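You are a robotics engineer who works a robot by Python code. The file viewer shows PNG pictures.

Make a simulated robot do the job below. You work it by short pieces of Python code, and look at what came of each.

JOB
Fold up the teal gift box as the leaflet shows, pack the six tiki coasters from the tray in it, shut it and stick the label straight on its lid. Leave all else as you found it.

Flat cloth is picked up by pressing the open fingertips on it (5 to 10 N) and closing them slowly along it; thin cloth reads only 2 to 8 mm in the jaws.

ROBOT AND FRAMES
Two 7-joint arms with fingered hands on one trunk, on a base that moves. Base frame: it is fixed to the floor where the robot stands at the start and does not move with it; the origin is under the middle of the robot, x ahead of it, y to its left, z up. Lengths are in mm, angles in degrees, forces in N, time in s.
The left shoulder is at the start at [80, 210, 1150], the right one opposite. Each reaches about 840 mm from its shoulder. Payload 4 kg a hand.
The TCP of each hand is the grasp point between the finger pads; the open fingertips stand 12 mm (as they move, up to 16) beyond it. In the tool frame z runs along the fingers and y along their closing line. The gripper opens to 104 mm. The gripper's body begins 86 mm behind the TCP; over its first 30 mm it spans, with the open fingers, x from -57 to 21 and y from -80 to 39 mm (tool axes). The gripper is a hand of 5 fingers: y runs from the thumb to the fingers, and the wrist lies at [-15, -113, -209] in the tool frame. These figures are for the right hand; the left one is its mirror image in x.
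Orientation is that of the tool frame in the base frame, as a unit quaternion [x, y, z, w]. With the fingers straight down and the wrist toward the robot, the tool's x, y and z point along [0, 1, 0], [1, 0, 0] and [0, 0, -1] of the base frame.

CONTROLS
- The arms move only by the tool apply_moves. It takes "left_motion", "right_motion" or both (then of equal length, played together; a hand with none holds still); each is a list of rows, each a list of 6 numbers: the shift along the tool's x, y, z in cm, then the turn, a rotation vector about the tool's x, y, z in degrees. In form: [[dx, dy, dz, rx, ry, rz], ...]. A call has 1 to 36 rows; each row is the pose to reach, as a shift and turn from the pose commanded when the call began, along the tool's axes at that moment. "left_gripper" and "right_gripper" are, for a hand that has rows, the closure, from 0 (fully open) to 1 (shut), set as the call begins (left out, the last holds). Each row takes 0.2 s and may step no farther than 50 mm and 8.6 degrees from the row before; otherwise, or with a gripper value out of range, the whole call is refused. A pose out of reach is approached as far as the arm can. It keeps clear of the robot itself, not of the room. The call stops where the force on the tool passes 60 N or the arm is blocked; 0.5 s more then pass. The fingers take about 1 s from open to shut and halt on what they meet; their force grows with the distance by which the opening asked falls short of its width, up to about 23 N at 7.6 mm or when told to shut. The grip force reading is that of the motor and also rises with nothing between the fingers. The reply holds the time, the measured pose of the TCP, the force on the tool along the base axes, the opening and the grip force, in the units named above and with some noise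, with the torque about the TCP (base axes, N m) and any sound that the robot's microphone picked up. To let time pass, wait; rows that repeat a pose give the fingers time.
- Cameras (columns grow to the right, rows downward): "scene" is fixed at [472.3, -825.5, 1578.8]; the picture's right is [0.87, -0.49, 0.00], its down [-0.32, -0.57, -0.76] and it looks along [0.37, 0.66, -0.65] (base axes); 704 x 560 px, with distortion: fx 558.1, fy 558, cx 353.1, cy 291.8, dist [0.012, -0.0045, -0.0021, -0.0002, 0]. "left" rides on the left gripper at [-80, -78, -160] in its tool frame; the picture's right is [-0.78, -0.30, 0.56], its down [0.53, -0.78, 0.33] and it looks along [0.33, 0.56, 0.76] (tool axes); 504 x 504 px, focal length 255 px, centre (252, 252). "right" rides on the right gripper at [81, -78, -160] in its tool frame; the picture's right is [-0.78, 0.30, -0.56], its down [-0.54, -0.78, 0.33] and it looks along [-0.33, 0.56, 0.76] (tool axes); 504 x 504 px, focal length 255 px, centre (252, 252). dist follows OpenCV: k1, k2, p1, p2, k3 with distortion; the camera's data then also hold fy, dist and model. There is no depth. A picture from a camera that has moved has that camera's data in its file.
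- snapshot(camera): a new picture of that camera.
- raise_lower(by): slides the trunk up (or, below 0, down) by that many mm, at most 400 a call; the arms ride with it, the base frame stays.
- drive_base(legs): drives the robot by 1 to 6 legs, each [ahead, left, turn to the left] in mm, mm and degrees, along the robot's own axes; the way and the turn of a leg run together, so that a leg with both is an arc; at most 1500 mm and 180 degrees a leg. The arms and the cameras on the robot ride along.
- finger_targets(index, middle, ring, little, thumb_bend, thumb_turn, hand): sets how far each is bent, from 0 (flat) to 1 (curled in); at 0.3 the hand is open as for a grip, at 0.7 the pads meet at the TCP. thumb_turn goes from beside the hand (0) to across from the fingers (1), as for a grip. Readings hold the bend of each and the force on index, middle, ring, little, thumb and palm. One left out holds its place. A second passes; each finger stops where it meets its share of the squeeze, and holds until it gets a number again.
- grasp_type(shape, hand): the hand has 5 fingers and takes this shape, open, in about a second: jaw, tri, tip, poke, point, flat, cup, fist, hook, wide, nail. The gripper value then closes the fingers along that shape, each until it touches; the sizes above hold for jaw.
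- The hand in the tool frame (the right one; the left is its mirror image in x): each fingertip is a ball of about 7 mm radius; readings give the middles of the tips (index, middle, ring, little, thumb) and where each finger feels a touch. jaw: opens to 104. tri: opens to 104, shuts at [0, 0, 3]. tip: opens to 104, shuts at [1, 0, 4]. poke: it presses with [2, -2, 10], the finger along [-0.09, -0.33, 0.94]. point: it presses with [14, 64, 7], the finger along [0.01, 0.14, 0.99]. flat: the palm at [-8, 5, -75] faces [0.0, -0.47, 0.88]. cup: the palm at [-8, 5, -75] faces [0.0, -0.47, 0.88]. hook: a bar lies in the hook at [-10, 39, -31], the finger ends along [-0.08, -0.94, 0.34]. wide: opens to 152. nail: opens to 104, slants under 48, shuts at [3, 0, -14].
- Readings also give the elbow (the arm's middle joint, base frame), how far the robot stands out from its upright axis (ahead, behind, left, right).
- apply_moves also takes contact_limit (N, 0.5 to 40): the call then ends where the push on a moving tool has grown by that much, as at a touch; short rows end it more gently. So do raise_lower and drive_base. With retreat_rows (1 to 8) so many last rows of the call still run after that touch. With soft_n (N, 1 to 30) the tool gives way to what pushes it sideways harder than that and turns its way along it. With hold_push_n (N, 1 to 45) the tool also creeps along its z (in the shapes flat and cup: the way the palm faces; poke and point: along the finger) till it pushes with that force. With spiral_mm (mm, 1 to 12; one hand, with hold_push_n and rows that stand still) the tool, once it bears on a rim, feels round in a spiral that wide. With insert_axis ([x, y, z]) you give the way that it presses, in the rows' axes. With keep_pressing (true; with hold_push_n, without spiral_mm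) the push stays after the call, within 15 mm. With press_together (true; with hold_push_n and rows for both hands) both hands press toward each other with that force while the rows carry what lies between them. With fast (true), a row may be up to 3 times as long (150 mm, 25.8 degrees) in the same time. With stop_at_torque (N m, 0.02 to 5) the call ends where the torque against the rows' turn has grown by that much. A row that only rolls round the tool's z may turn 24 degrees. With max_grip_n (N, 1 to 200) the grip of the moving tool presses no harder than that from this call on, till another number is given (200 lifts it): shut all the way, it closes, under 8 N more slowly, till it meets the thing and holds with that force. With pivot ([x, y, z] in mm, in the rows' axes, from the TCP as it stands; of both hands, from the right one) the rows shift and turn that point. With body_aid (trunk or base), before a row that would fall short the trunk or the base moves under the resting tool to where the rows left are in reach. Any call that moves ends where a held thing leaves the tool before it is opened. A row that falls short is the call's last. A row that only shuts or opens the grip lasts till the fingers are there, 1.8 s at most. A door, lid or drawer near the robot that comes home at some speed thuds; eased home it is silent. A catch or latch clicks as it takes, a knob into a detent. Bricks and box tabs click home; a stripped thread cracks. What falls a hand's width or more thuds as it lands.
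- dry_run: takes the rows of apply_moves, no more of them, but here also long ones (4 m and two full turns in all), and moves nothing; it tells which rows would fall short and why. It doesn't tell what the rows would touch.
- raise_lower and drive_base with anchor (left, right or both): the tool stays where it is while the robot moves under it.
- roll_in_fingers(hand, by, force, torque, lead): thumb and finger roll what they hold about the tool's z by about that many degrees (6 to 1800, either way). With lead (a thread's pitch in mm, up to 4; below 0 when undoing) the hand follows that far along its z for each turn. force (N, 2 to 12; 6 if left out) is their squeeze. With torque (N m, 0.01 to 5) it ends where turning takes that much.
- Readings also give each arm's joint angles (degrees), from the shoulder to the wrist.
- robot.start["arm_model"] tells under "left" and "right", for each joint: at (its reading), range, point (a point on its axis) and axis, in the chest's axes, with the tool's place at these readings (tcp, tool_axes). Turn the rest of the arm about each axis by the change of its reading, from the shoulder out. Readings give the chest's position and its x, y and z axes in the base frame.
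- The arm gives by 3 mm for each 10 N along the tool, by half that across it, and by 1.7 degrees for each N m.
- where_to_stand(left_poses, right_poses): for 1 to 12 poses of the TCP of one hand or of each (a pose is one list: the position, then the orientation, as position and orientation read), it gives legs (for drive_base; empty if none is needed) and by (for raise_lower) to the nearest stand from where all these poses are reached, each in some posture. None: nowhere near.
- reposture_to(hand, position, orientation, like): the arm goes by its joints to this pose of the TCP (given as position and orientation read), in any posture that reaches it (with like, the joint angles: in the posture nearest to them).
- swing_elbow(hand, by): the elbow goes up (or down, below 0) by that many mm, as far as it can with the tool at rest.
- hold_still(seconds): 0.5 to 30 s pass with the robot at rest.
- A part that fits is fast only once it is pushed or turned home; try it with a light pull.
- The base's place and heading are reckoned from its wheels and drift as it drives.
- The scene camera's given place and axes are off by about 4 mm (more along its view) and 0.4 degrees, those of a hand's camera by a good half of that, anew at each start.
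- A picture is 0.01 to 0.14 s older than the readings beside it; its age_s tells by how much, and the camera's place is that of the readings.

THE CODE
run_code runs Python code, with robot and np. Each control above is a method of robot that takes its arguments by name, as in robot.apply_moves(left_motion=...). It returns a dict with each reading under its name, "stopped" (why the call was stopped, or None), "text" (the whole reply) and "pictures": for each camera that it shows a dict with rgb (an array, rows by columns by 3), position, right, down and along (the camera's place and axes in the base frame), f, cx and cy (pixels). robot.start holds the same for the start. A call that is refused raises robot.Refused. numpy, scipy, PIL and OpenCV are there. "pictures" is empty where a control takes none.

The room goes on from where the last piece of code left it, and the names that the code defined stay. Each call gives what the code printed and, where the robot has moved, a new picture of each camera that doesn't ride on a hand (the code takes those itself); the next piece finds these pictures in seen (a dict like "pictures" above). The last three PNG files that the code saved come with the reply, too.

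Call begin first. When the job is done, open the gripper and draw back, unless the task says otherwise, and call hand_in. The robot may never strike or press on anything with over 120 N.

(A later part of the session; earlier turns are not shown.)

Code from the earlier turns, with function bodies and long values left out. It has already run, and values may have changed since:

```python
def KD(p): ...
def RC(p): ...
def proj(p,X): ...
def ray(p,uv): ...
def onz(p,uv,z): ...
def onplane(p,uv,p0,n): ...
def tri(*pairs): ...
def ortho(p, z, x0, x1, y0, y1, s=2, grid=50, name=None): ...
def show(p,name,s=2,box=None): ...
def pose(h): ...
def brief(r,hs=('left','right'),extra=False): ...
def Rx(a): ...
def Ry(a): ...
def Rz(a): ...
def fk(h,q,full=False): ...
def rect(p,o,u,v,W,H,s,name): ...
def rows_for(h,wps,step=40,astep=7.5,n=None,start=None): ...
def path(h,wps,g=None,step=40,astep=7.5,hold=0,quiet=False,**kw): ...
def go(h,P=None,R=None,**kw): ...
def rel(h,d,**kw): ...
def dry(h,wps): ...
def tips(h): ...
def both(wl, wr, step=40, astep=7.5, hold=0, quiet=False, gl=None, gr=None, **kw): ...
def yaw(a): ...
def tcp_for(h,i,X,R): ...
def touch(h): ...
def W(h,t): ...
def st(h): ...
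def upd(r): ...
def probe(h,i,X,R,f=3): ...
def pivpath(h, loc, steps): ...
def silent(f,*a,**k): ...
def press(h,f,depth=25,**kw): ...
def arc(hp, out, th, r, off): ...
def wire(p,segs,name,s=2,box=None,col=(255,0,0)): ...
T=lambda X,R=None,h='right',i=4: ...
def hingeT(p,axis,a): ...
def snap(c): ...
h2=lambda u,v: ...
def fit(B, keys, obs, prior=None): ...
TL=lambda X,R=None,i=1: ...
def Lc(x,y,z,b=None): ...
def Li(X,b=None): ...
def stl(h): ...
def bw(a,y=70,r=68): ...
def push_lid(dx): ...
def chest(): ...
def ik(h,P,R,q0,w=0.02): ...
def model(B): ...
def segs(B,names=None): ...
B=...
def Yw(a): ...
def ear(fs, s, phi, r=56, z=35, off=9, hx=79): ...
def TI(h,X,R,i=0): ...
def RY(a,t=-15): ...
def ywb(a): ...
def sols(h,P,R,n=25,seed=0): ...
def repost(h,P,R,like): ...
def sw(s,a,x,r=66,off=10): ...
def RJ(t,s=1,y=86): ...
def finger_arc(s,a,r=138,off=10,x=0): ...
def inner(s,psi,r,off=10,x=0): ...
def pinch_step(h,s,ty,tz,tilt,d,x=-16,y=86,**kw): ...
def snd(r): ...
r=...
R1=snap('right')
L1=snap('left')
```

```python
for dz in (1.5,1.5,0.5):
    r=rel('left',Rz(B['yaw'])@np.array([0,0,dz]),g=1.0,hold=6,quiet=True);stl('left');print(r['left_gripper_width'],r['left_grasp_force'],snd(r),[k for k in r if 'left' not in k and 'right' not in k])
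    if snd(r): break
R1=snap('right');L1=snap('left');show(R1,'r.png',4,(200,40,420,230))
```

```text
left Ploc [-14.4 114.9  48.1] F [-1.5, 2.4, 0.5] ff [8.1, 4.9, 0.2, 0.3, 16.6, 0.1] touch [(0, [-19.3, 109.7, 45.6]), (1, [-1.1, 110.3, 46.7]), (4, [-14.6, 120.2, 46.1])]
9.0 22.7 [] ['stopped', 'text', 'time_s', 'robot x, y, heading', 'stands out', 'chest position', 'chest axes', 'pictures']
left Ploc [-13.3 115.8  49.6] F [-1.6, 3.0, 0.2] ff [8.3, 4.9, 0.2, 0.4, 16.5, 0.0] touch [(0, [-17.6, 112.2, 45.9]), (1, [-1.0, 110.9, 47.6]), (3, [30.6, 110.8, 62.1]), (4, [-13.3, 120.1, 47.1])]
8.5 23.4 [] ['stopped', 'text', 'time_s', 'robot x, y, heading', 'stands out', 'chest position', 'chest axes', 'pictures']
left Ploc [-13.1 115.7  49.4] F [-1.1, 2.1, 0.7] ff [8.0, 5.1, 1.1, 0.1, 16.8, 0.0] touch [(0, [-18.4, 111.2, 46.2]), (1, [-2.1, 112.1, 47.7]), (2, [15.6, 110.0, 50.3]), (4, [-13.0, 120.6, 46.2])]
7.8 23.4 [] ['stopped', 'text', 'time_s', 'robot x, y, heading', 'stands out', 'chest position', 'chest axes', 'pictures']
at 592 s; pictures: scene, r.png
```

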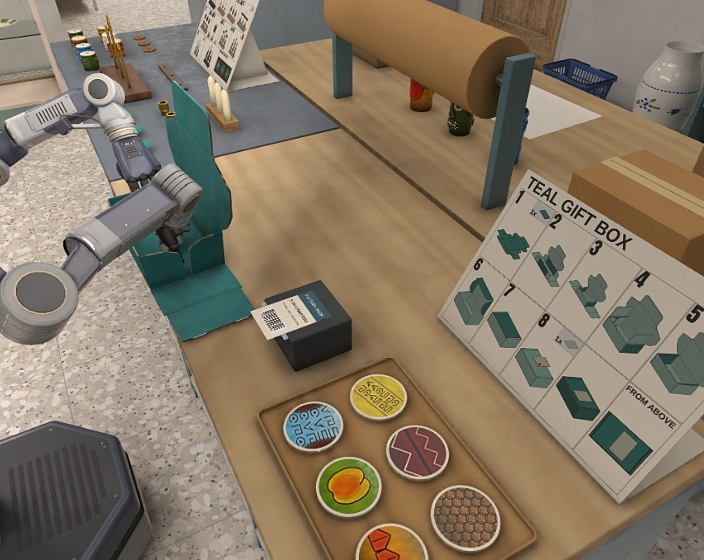

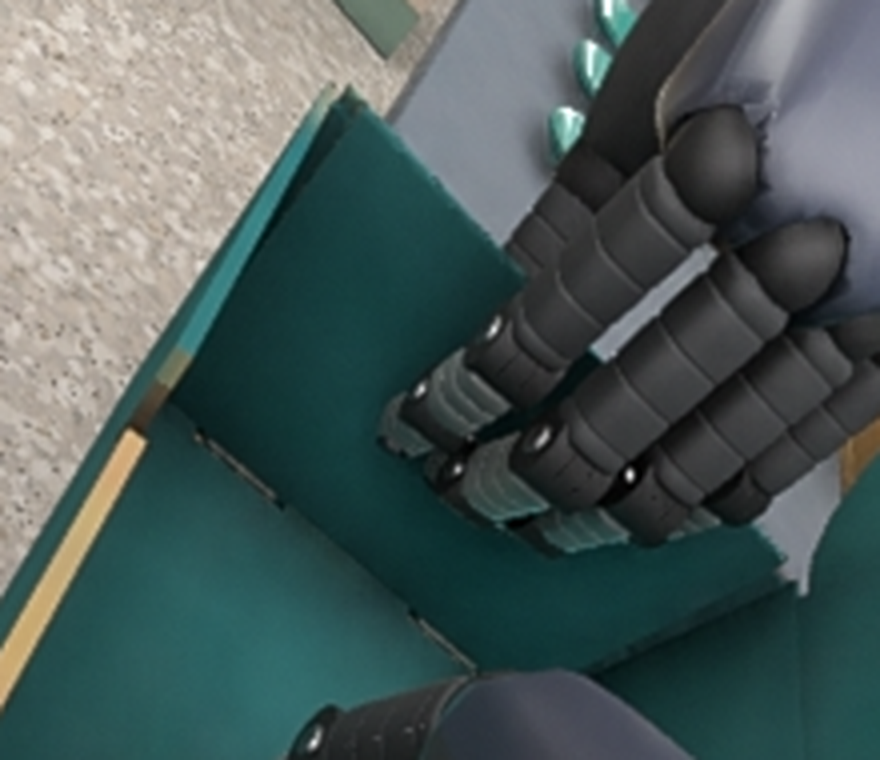

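```python
print(B)
stl('left'); stl('right')
ps=snap('scene'); pl=snap('left'); pr=snap('right')
show(ps,'a.png',2); show(pl,'b.png',2); show(pr,'c.png',2)
```

```text
{'x': 601.5, 'y': 215.3, 'z': 863, 'yaw': 3.2, 'front': 90, 'back': 86, 'beL': 86, 'feL': 86, 'feR': 86, 'beR': 86, 'sideL': 52}
left Ploc [-13.1 115.7  49.4] F [-1.1, 2.1, 0.7] ff [8.0, 5.1, 1.1, 0.1, 16.8, 0.0] touch [(0, [-18.4, 111.2, 46.2]), (1, [-2.1, 112.1, 47.7]), (2, [15.6, 110.0, 50.3]), (4, [-13.0, 120.6, 46.2])]
right Ploc [ -5.8 -48.9  11.5] F [-0.7, -1.7, 19.9] ff [0.0, 10.5, 0.0, 0.0, 8.8, 0.1] touch [(1, [3.5, -8.1, 0.0]), (4, [-11.0, -95.5, -0.6])]
at 592 s; pictures: a.png, b.png, c.png
```

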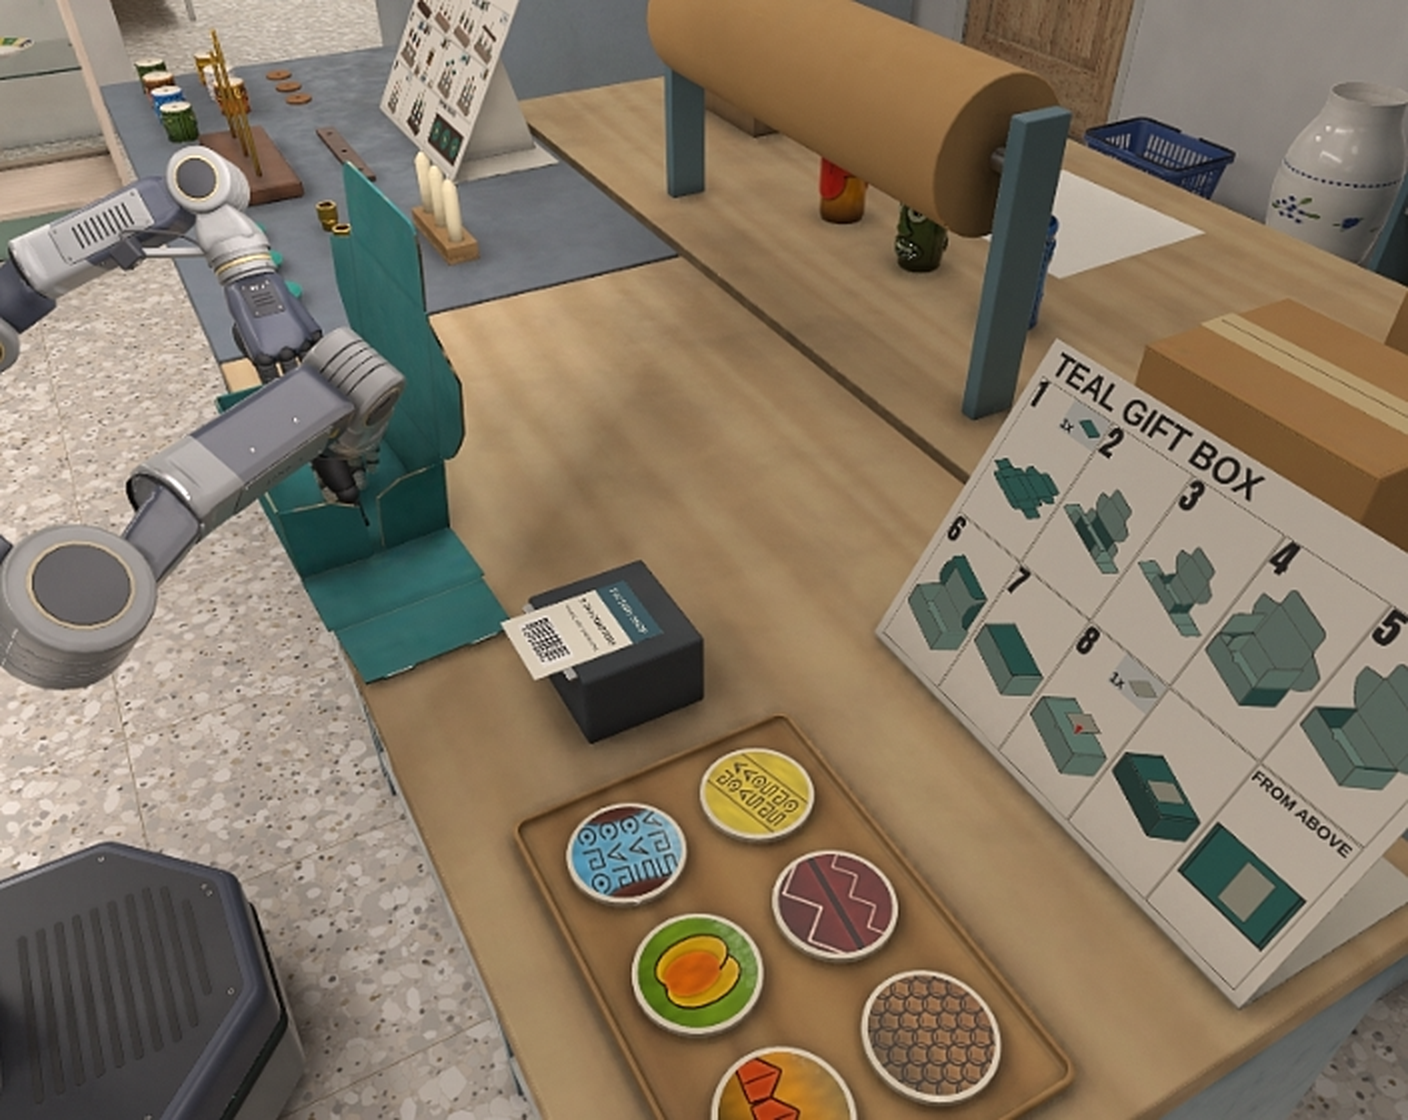

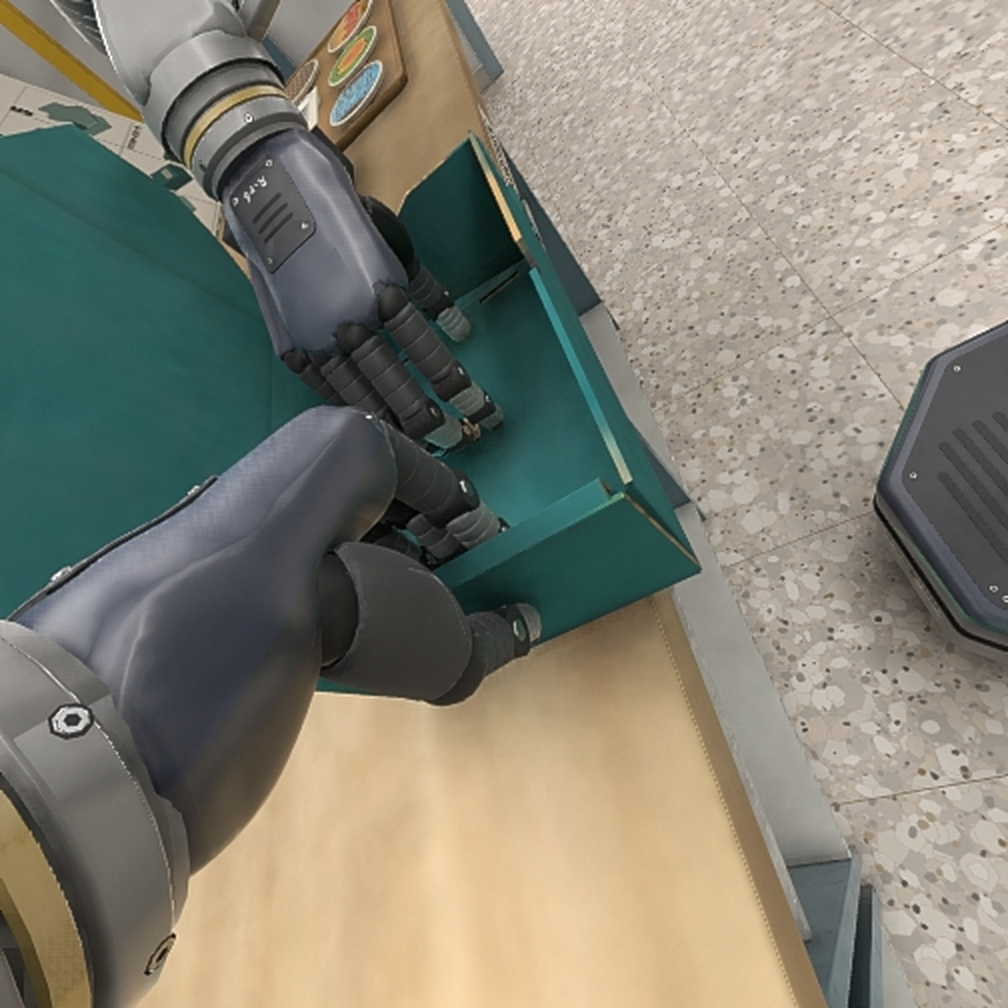

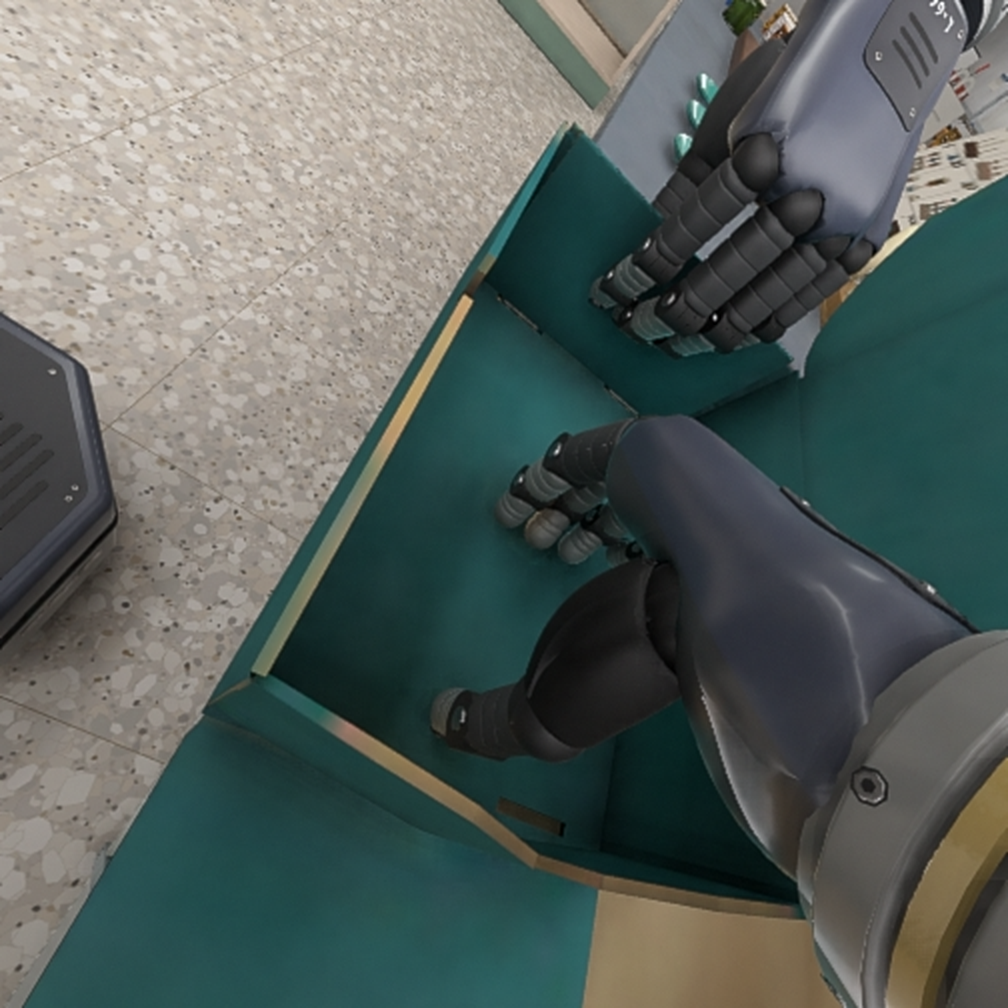

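```python
for k in range(3):
    r=rel('left',[0,0,-1.5],hold=2,quiet=True); stl('left'); print(r['left_gripper_width'],snd(r))
print(r['text'])
r=rel('left',[0,0,0.01],g=0.85,hold=5,quiet=True); stl('left'); print(r['left_gripper_width'],snd(r))
pl=snap('left'); pr=snap('right')
show(pl,'b.png',2); show(pr,'c.png',4,(200,40,452,260))
```

```text
left Ploc [-12.6 116.1  48.9] F [-2.4, 2.0, -0.2] ff [8.2, 5.2, 1.1, 0.1, 16.9, 0.1] touch [(0, [-17.0, 111.6, 46.2]), (1, [-1.1, 110.8, 46.2]), (2, [16.1, 111.4, 50.0]), (4, [-12.4, 120.4, 46.1])]
7.8 []
left Ploc [-12.  115.4  49.2] F [-1.4, 2.5, 0.3] ff [8.1, 5.1, 1.1, 0.1, 17.1, 0.0] touch [(0, [-16.7, 111.0, 46.9]), (1, [-0.3, 110.5, 46.7]), (2, [17.1, 110.7, 50.3]), (4, [-12.9, 119.9, 45.6])]
7.8 []
left Ploc [-12.  115.3  48.9] F [-1.1, 2.4, -0.5] ff [8.4, 5.4, 1.2, 0.1, 17.7, 0.0] touch [(0, [-17.3, 110.3, 46.2]), (1, [-0.7, 111.7, 47.2]), (2, [15.7, 109.7, 50.3]), (4, [-12.5, 120.3, 46.6])]
7.8 []
time_s: 594.0
left_position: [583.1, 329.8, 911.9]
left_orientation: [0.998, 0.062, -0.001, 0.001]
left_ft_force: [-1.1, 2.4, -0.5]
left_mean force: [-1.2, 2.6, 0.13]
left_ft_torque: [0.0, -0.02, -0.03]
left_gripper_width: 7.8
left_grasp_force: 22.9
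left_shape: jaw
left_bend: [0.7, 0.69, 0.68, 0.67, 0.68, 1.0]
left_finger forces: [8.4, 5.4, 1.2, 0.1, 17.7, 0.0]
left_fingertips: [[-5.5, 8.4, 2.9], [11.2, 9.9, 1.3], [26.8, 11.8, -1.6], [41.5, 14.2, -12.9], [-0.5, -9.6, 3.3]]
left_touch: [[-5.6, 4.6, 2.7], [11.0, 4.4, 1.7], [27.3, 7.5, -1.4], -, [-0.2, -5.0, 2.3]]
left_joint angles: [27.7, 35.4, -37.3, 80.9, 56.8, -94.6, -64.1]
left_elbow: [311.3, 506.2, 1003.2]
right_position: [598.9, 166.1, 874.0]
right_orientation: [-0.011, 1.0, 0.004, 0.005]
right_ft_force: [-0.6, -1.0, 17.3]
right_mean force: [1.07, -1.27, 17.72]
right_still pressing with: 18
right_ft_torque: [-0.05, -0.04, -0.07]
right_gripper_width: 66.9
right_grasp_force: 0.1
right_shape: jaw
right_bend: [0.44, 0.44, 0.44, 0.44, 0.45, 0.99]
right_finger forces: [0.0, 8.8, 0.0, 0.1, 9.0, 0.0]
right_fingertips: [[7.3, 40.6, 3.4], [-10.6, 41.7, 3.9], [-27.2, 42.8, -0.3], [-43.3, 43.5, -12.5], [0.1, -42.5, 2.6]]
right_touch: [-, [-7.9, 41.9, 11.7], -, -, [4.1, -47.3, 11.4]]
right_joint angles: [28.9, 52.1, -72.1, 68.4, 81.5, -70.6, -63.7]
right_elbow: [369.3, -128.0, 1069.4]
left joints allow a turn about the tool's z of: [130.0, -150.0]
trunk travel left (down, up): [-634.0, 206.0]
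robot x, y, heading: [91.9, 208.9, -0.1]
stands out: [566.0, 270.0, 358.0, 416.0]
chest position: [95.7, 211.3, 1259.2]
chest axes: [[1.0, 0.0035, -0.0009], [-0.0035, 1.0, -0.0005], [0.0009, 0.0005, 1.0]]
left Ploc [-14.2 115.   46. ] F [0.5, -0.2, -1.4] ff [0.0, 0.3, 0.5, 0.0, 0.1, 0.0] touch [(2, [13.9, 110.3, 47.9])]
13.4 []
at 596 s; pictures: scene, b.png, c.png
```

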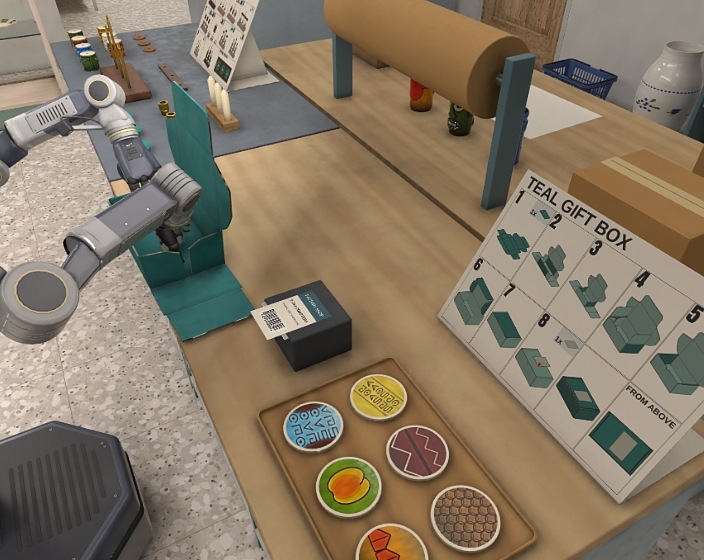

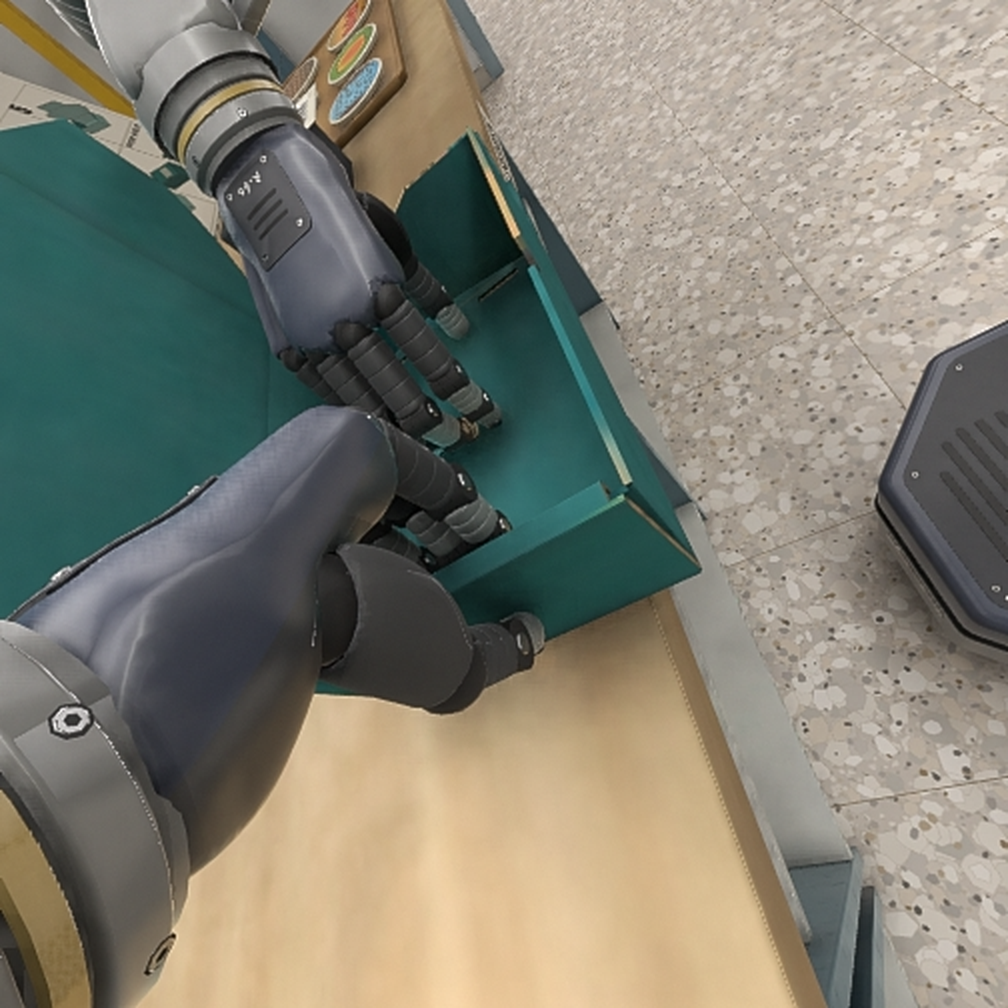

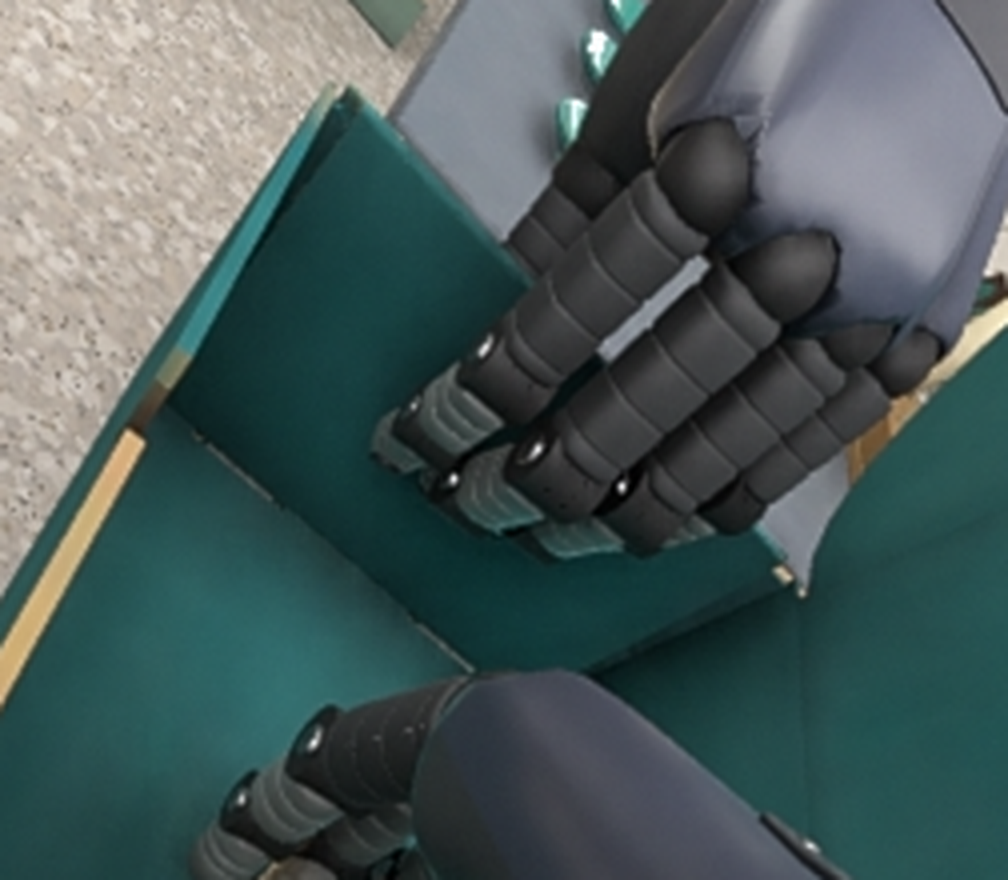

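```python
r=rel('left',[0,0,0.01],g=0.6,hold=5,quiet=True); stl('left'); print(r['left_gripper_width'],snd(r))
pl=snap('left'); pr=snap('right')
show(pl,'b.png',2); show(pr,'c.png',4,(200,40,452,260))
```

```text
left Ploc [-14.1 115.4  46. ] F [0.4, -0.2, -0.4] ff [0.1, 0.0, 0.0, 0.0, 0.0, 0.0] touch []
41.1 []
at 598 s; pictures: scene, b.png, c.png
```

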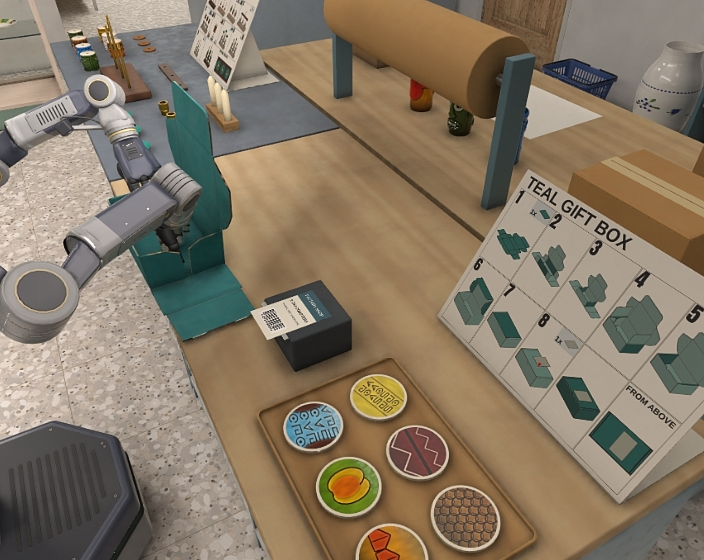

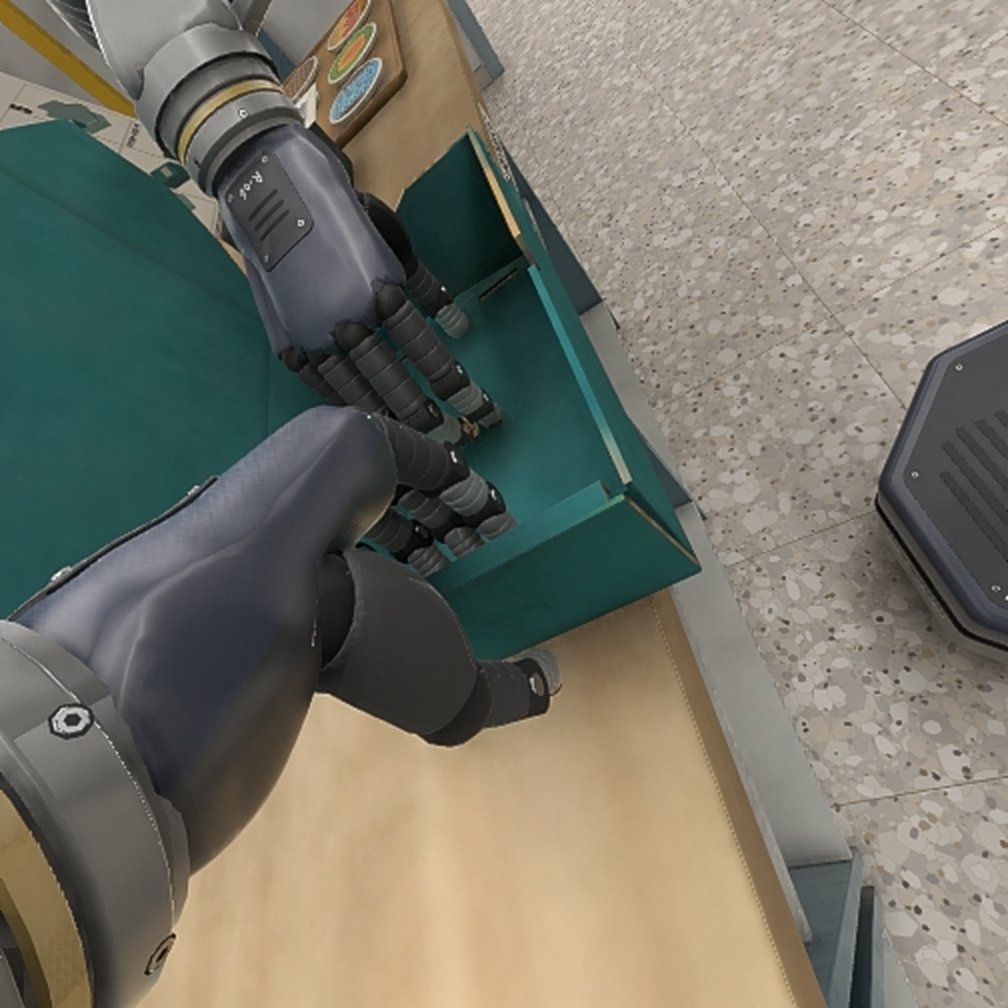

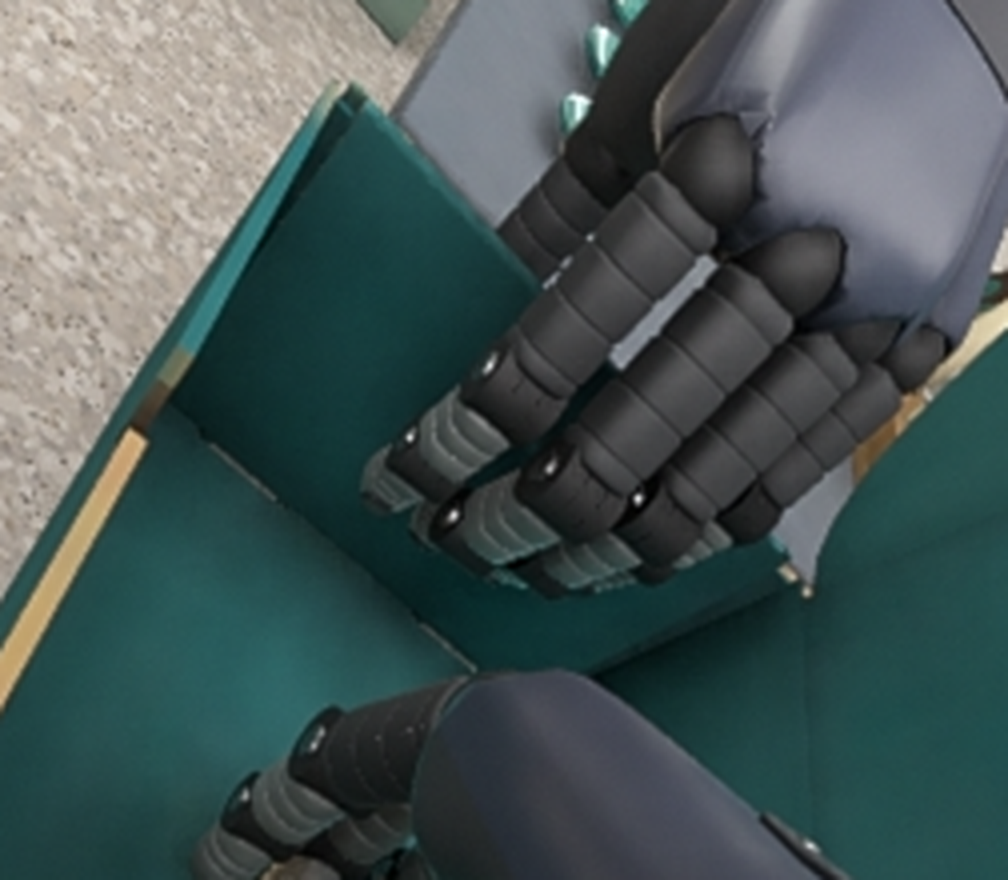

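```python
B.update(sideL=90,ridgeL=90,inL=90)
r=rel('right',[0,0,8],step=4,quiet=True)
r=go('right',Lc(-8,-60,150),Yw(88),quiet=True); stl('right')
r=go('left',Lc(-14,115.5,47),None,g=1.0,hold=6,quiet=True,max_grip_n=15); stl('left'); print(r['left_gripper_width'])
P0,R0=pose('left')
Bn=dict(B,x=601.0,y=315.0,yaw=-3.5)
wps=[]
for t in np.linspace(0,1,11)[1:]:
    b=dict(B,x=B['x']+(Bn['x']-B['x'])*t,y=B['y']+(Bn['y']-B['y'])*t,yaw=B['yaw']+(Bn['yaw']-B['yaw'])*t)
    wps.append((Lc(*Li(P0),b)+[0,0,0.5],Rz(b['yaw']-B['yaw'])@R0))
r=path('left',wps,hold=2,quiet=True); brief(r)
Bold=dict(B); B=Bn
ps=snap('scene'); pl=snap('left'); pr=snap('right')
wire(ps,segs(B),'a.png',4,(60,30,320,360)); wire(pl,segs(B),'b.png',2); wire(pr,segs(B),'c.png',2)
```

```text
right Ploc [-10.9 -60.  143.6] F [-0.7, -1.4, 0.7] ff [0.0, 0.0, 0.0, 0.0, 0.0, 0.1] touch []
left Ploc [-16.1 115.9  46.4] F [-0.9, -0.4, -0.2] ff [10.1, 3.2, 1.0, 0.8, 15.1, 0.0] touch [(0, [-21.6, 114.3, 40.7]), (1, [-4.9, 116.0, 43.7]), (2, [11.5, 117.3, 47.0]), (3, [26.0, 118.7, 58.1]), (4, [-17.3, 124.6, 44.1])]
0.4
t=606.0 stop=None
 left p=[592.1, 430.1, 912.3] F=[0.0, 0.2, -1.7] w=0.4 ff=[10.6, 3.1, 0.7, 1.4, 15.7, 0.0]
 right p=[594.2, 155.1, 1006.4] F=[-1.1, 0.0, 0.8] w=65.5 ff=[0.0, 0.0, 0.1, 0.0, 0.0, 0.1]
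  # left_mean force: [0.14, -0.17, 0.2]
  # left_touch: [[-6.9, 1.6, 4.8], [11.0, 1.3, 2.6], [27.1, 0.5, -1.7], [43.2, -0.6, -12.2], [-0.6, -7.7, 3.6]]
  # right_mean force: [0.08, -0.09, 0.25]
  # left joints allow a turn about the tool's z of: [110.0, -170.0]
at 606 s; pictures: scene, a.png, b.png, c.png
```

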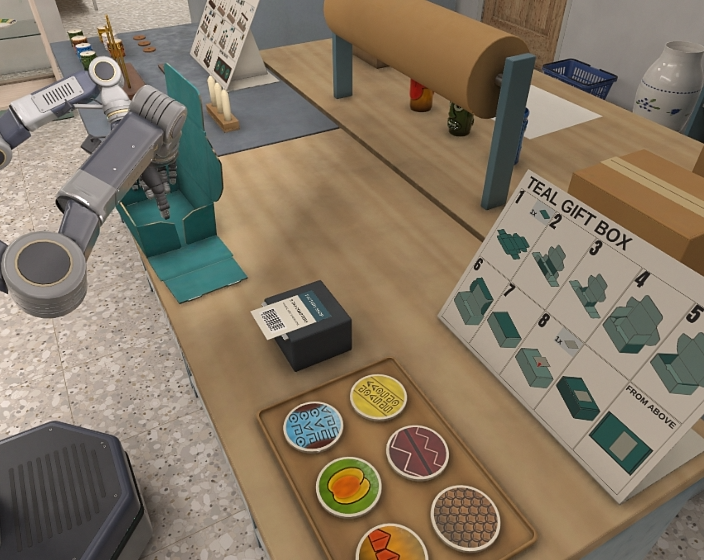

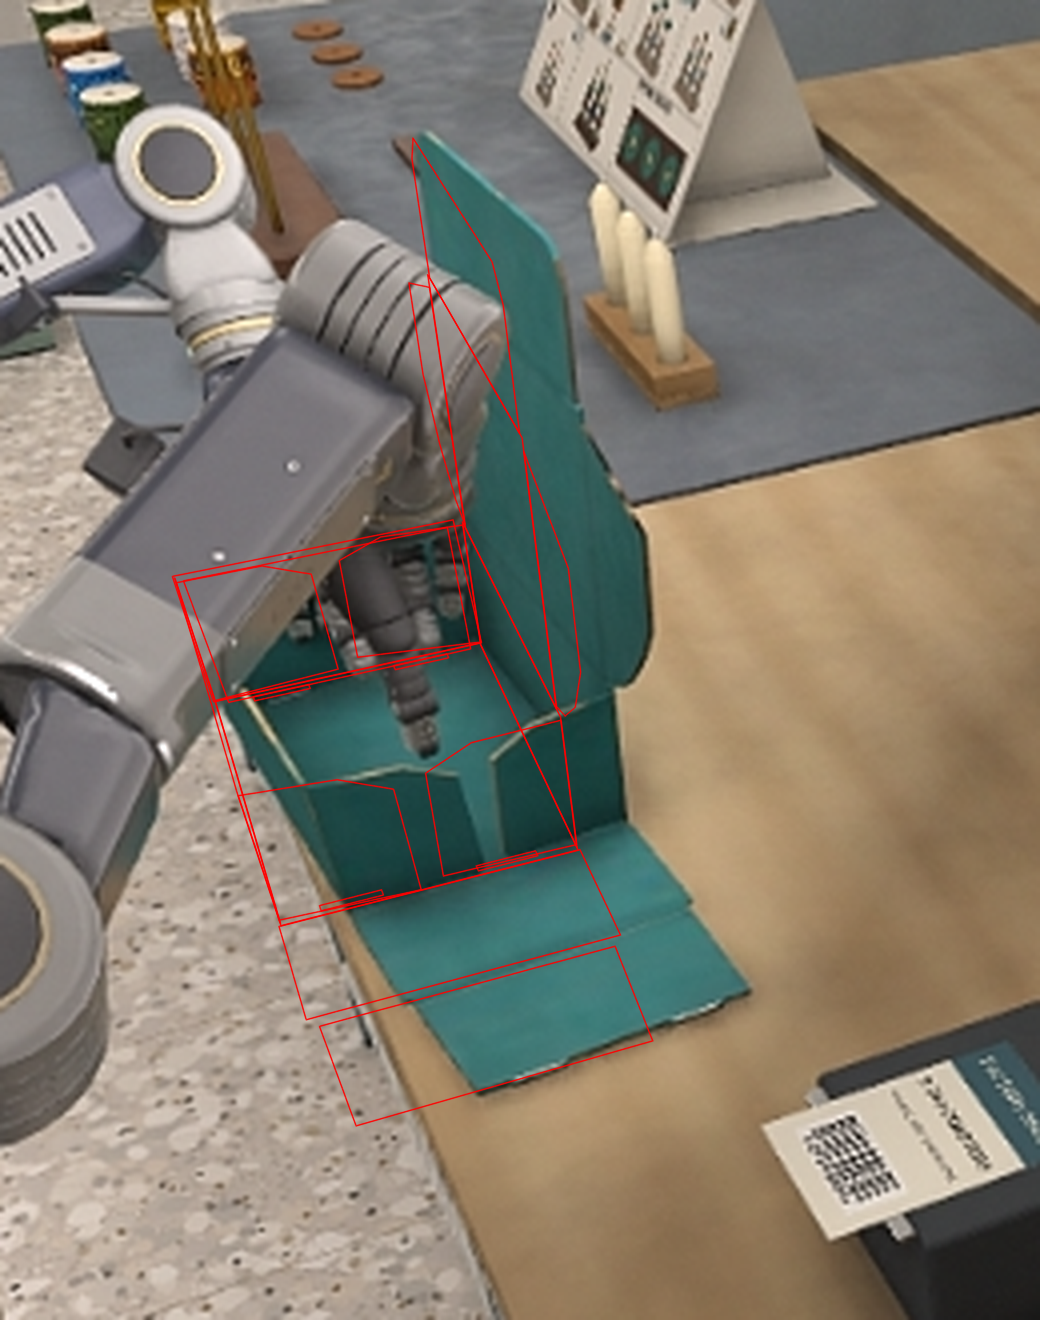

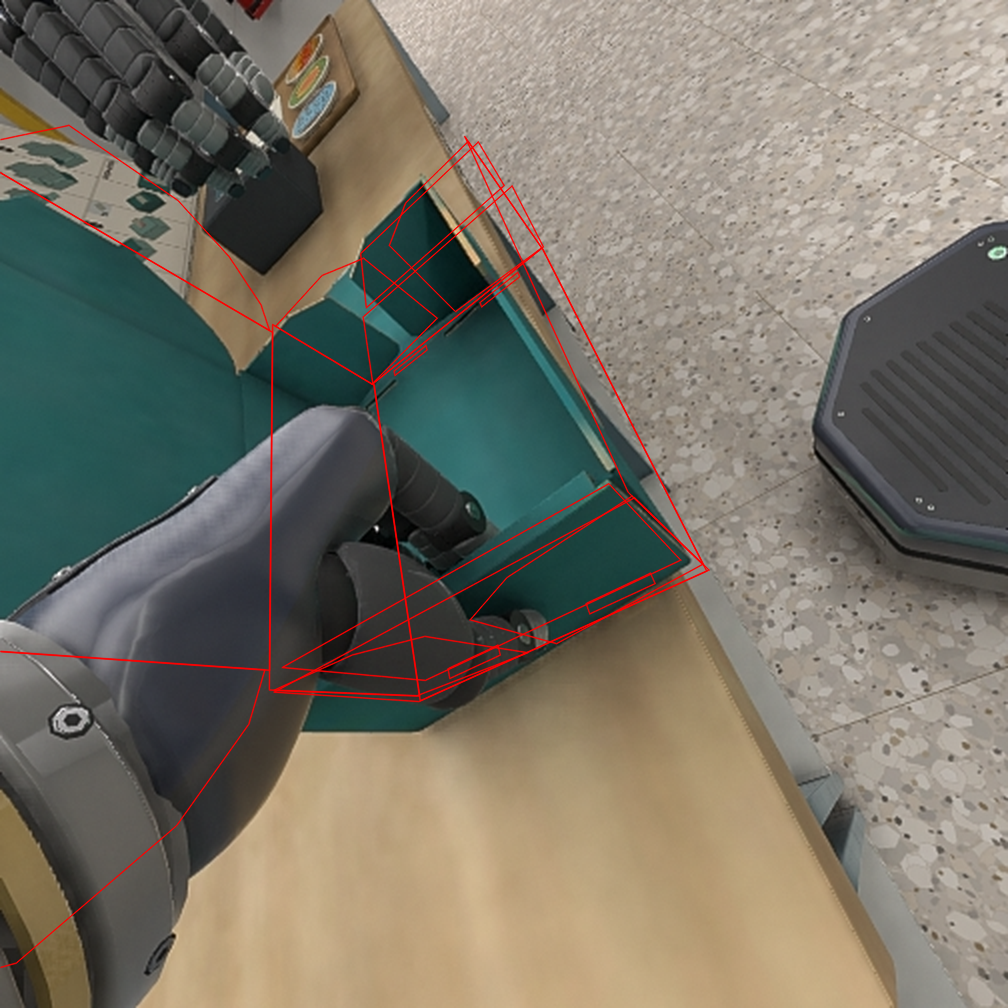

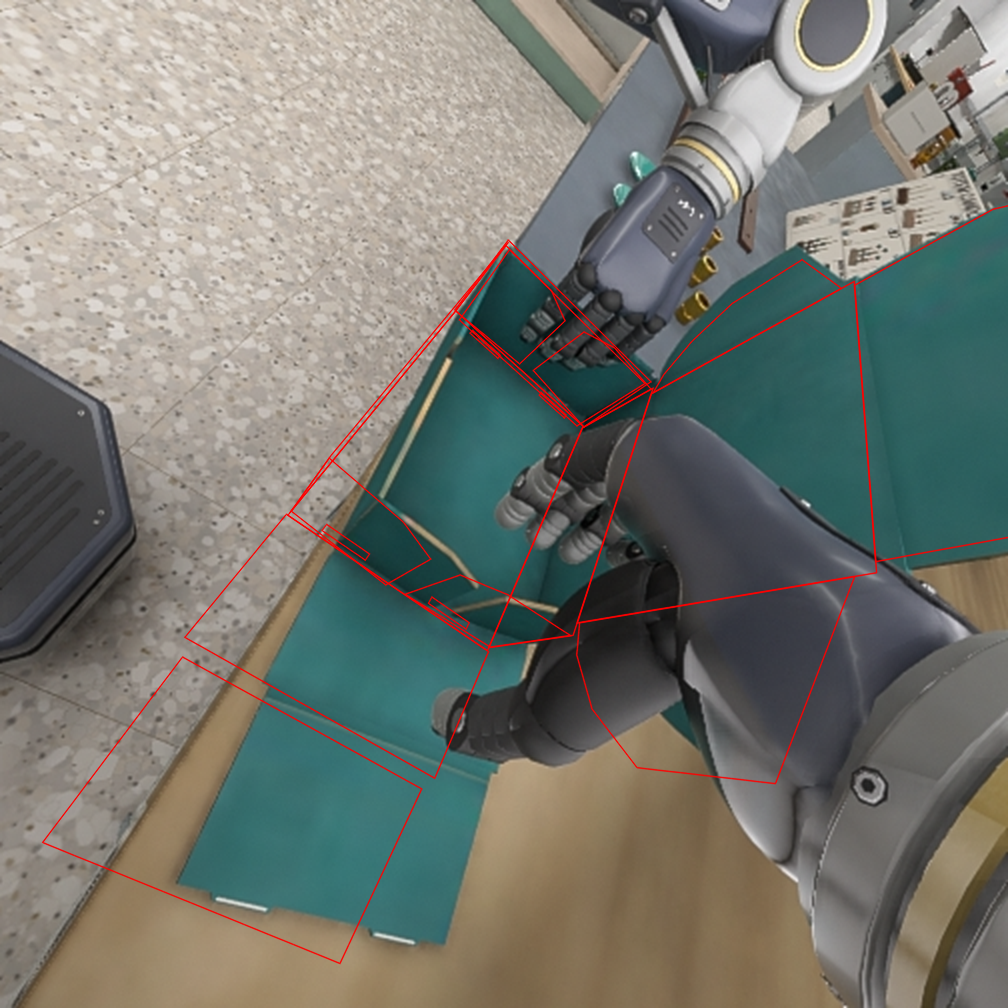

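```python
M=model(B)
for n in ['base','sideR','inR','front','back']: print(n,np.round([Li(v) for v in M[n]]).tolist())
```

```text
base [[-78.0, -120.0, 0.0], [-78.0, 120.0, 0.0], [78.0, 120.0, 0.0], [78.0, -120.0, 0.0]]
sideR [[-79.0, -120.0, 0.0], [79.0, -120.0, 0.0], [79.0, -202.0, 0.0], [-79.0, -202.0, 0.0]]
inR [[-74.0, -210.0, 0.0], [74.0, -210.0, 0.0], [71.0, -292.0, 0.0], [-71.0, -292.0, 0.0]]
front [[-78.0, -117.0, 0.0], [-78.0, 117.0, 0.0], [-78.0, 117.0, 83.0], [-78.0, -117.0, 83.0]]
back [[78.0, -117.0, 0.0], [78.0, 117.0, 0.0], [84.0, 117.0, 82.0], [84.0, -117.0, 82.0]]
at 606 s; pictures: none, as the robot has not moved
```

```python
def s4(u,v,x0=60,y0=30,s=4): return (x0+(u+.5)/s-.5,y0+(v+.5)/s-.5)
obs=[(pr,'inR',3,h2(179,881)),(pr,'inR',2,h2(446,943)),(pr,'sideR',2,h2(497,767)),(ps,'inR',3,s4(478,1090)),(ps,'inR',2,s4(749,988)),(ps,'sideR',1,s4(630,820)),(pl,'base',1,h2(690,563))]
B=fit(B,['x','y','yaw'],obs)
def move_box(h,Bn,n=8,dz=0.3):
    global B
    P0,R0=pose(h); L=Rz(-B['yaw'])@(P0-np.array([B['x'],B['y'],B['z']]))
    wps=[]
    for t in np.linspace(0,1,n+1)[1:]:
        b=dict(B,**{k:B[k]+(Bn[k]-B[k])*t for k in('x','y','yaw')})
        wps.append((Lc(*L,b)+[0,0,dz],Rz(b['yaw']-B['yaw'])@R0))
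    r=path(h,wps,hold=2,quiet=True); st(h); B=dict(B,**Bn); return r
r=move_box('left',dict(x=601.0,y=315.0,yaw=-3.5))
ps=snap('scene'); pl=snap('left'); pr=snap('right')
wire(ps,segs(B),'a.png',4,(60,30,320,360)); wire(pl,segs(B),'b.png',2); wire(pr,segs(B),'c.png',2)
```

```text
{'x': 619.2, 'y': 323.8, 'yaw': 3.9} res [-1.1  2.3  0.4  2.   2.7  2.4 -1.1 -0.7 -0.7 -0.8 -0.6 -1.5  3.9  3.8]
left P [587.0, 425.8, 911.5] F [-0.1, 0.2, -0.5] ff [11.8, 3.5, 0.4, 0.4, 15.3, 0.0] touch [(0, [-1.4, 2.0, 5.0], [585.3, 424.0, 906.5]), (1, [9.7, 1.6, 2.7], [596.4, 423.0, 908.8]), (2, [27.4, -2.1, -1.4], [614.5, 424.5, 912.8]), (3, [42.0, -2.4, -12.6], [629.0, 423.1, 923.9]), (4, [2.4, -7.5, 3.3], [590.3, 432.9, 908.1])]
at 608 s; pictures: scene, a.png, b.png, c.png
```

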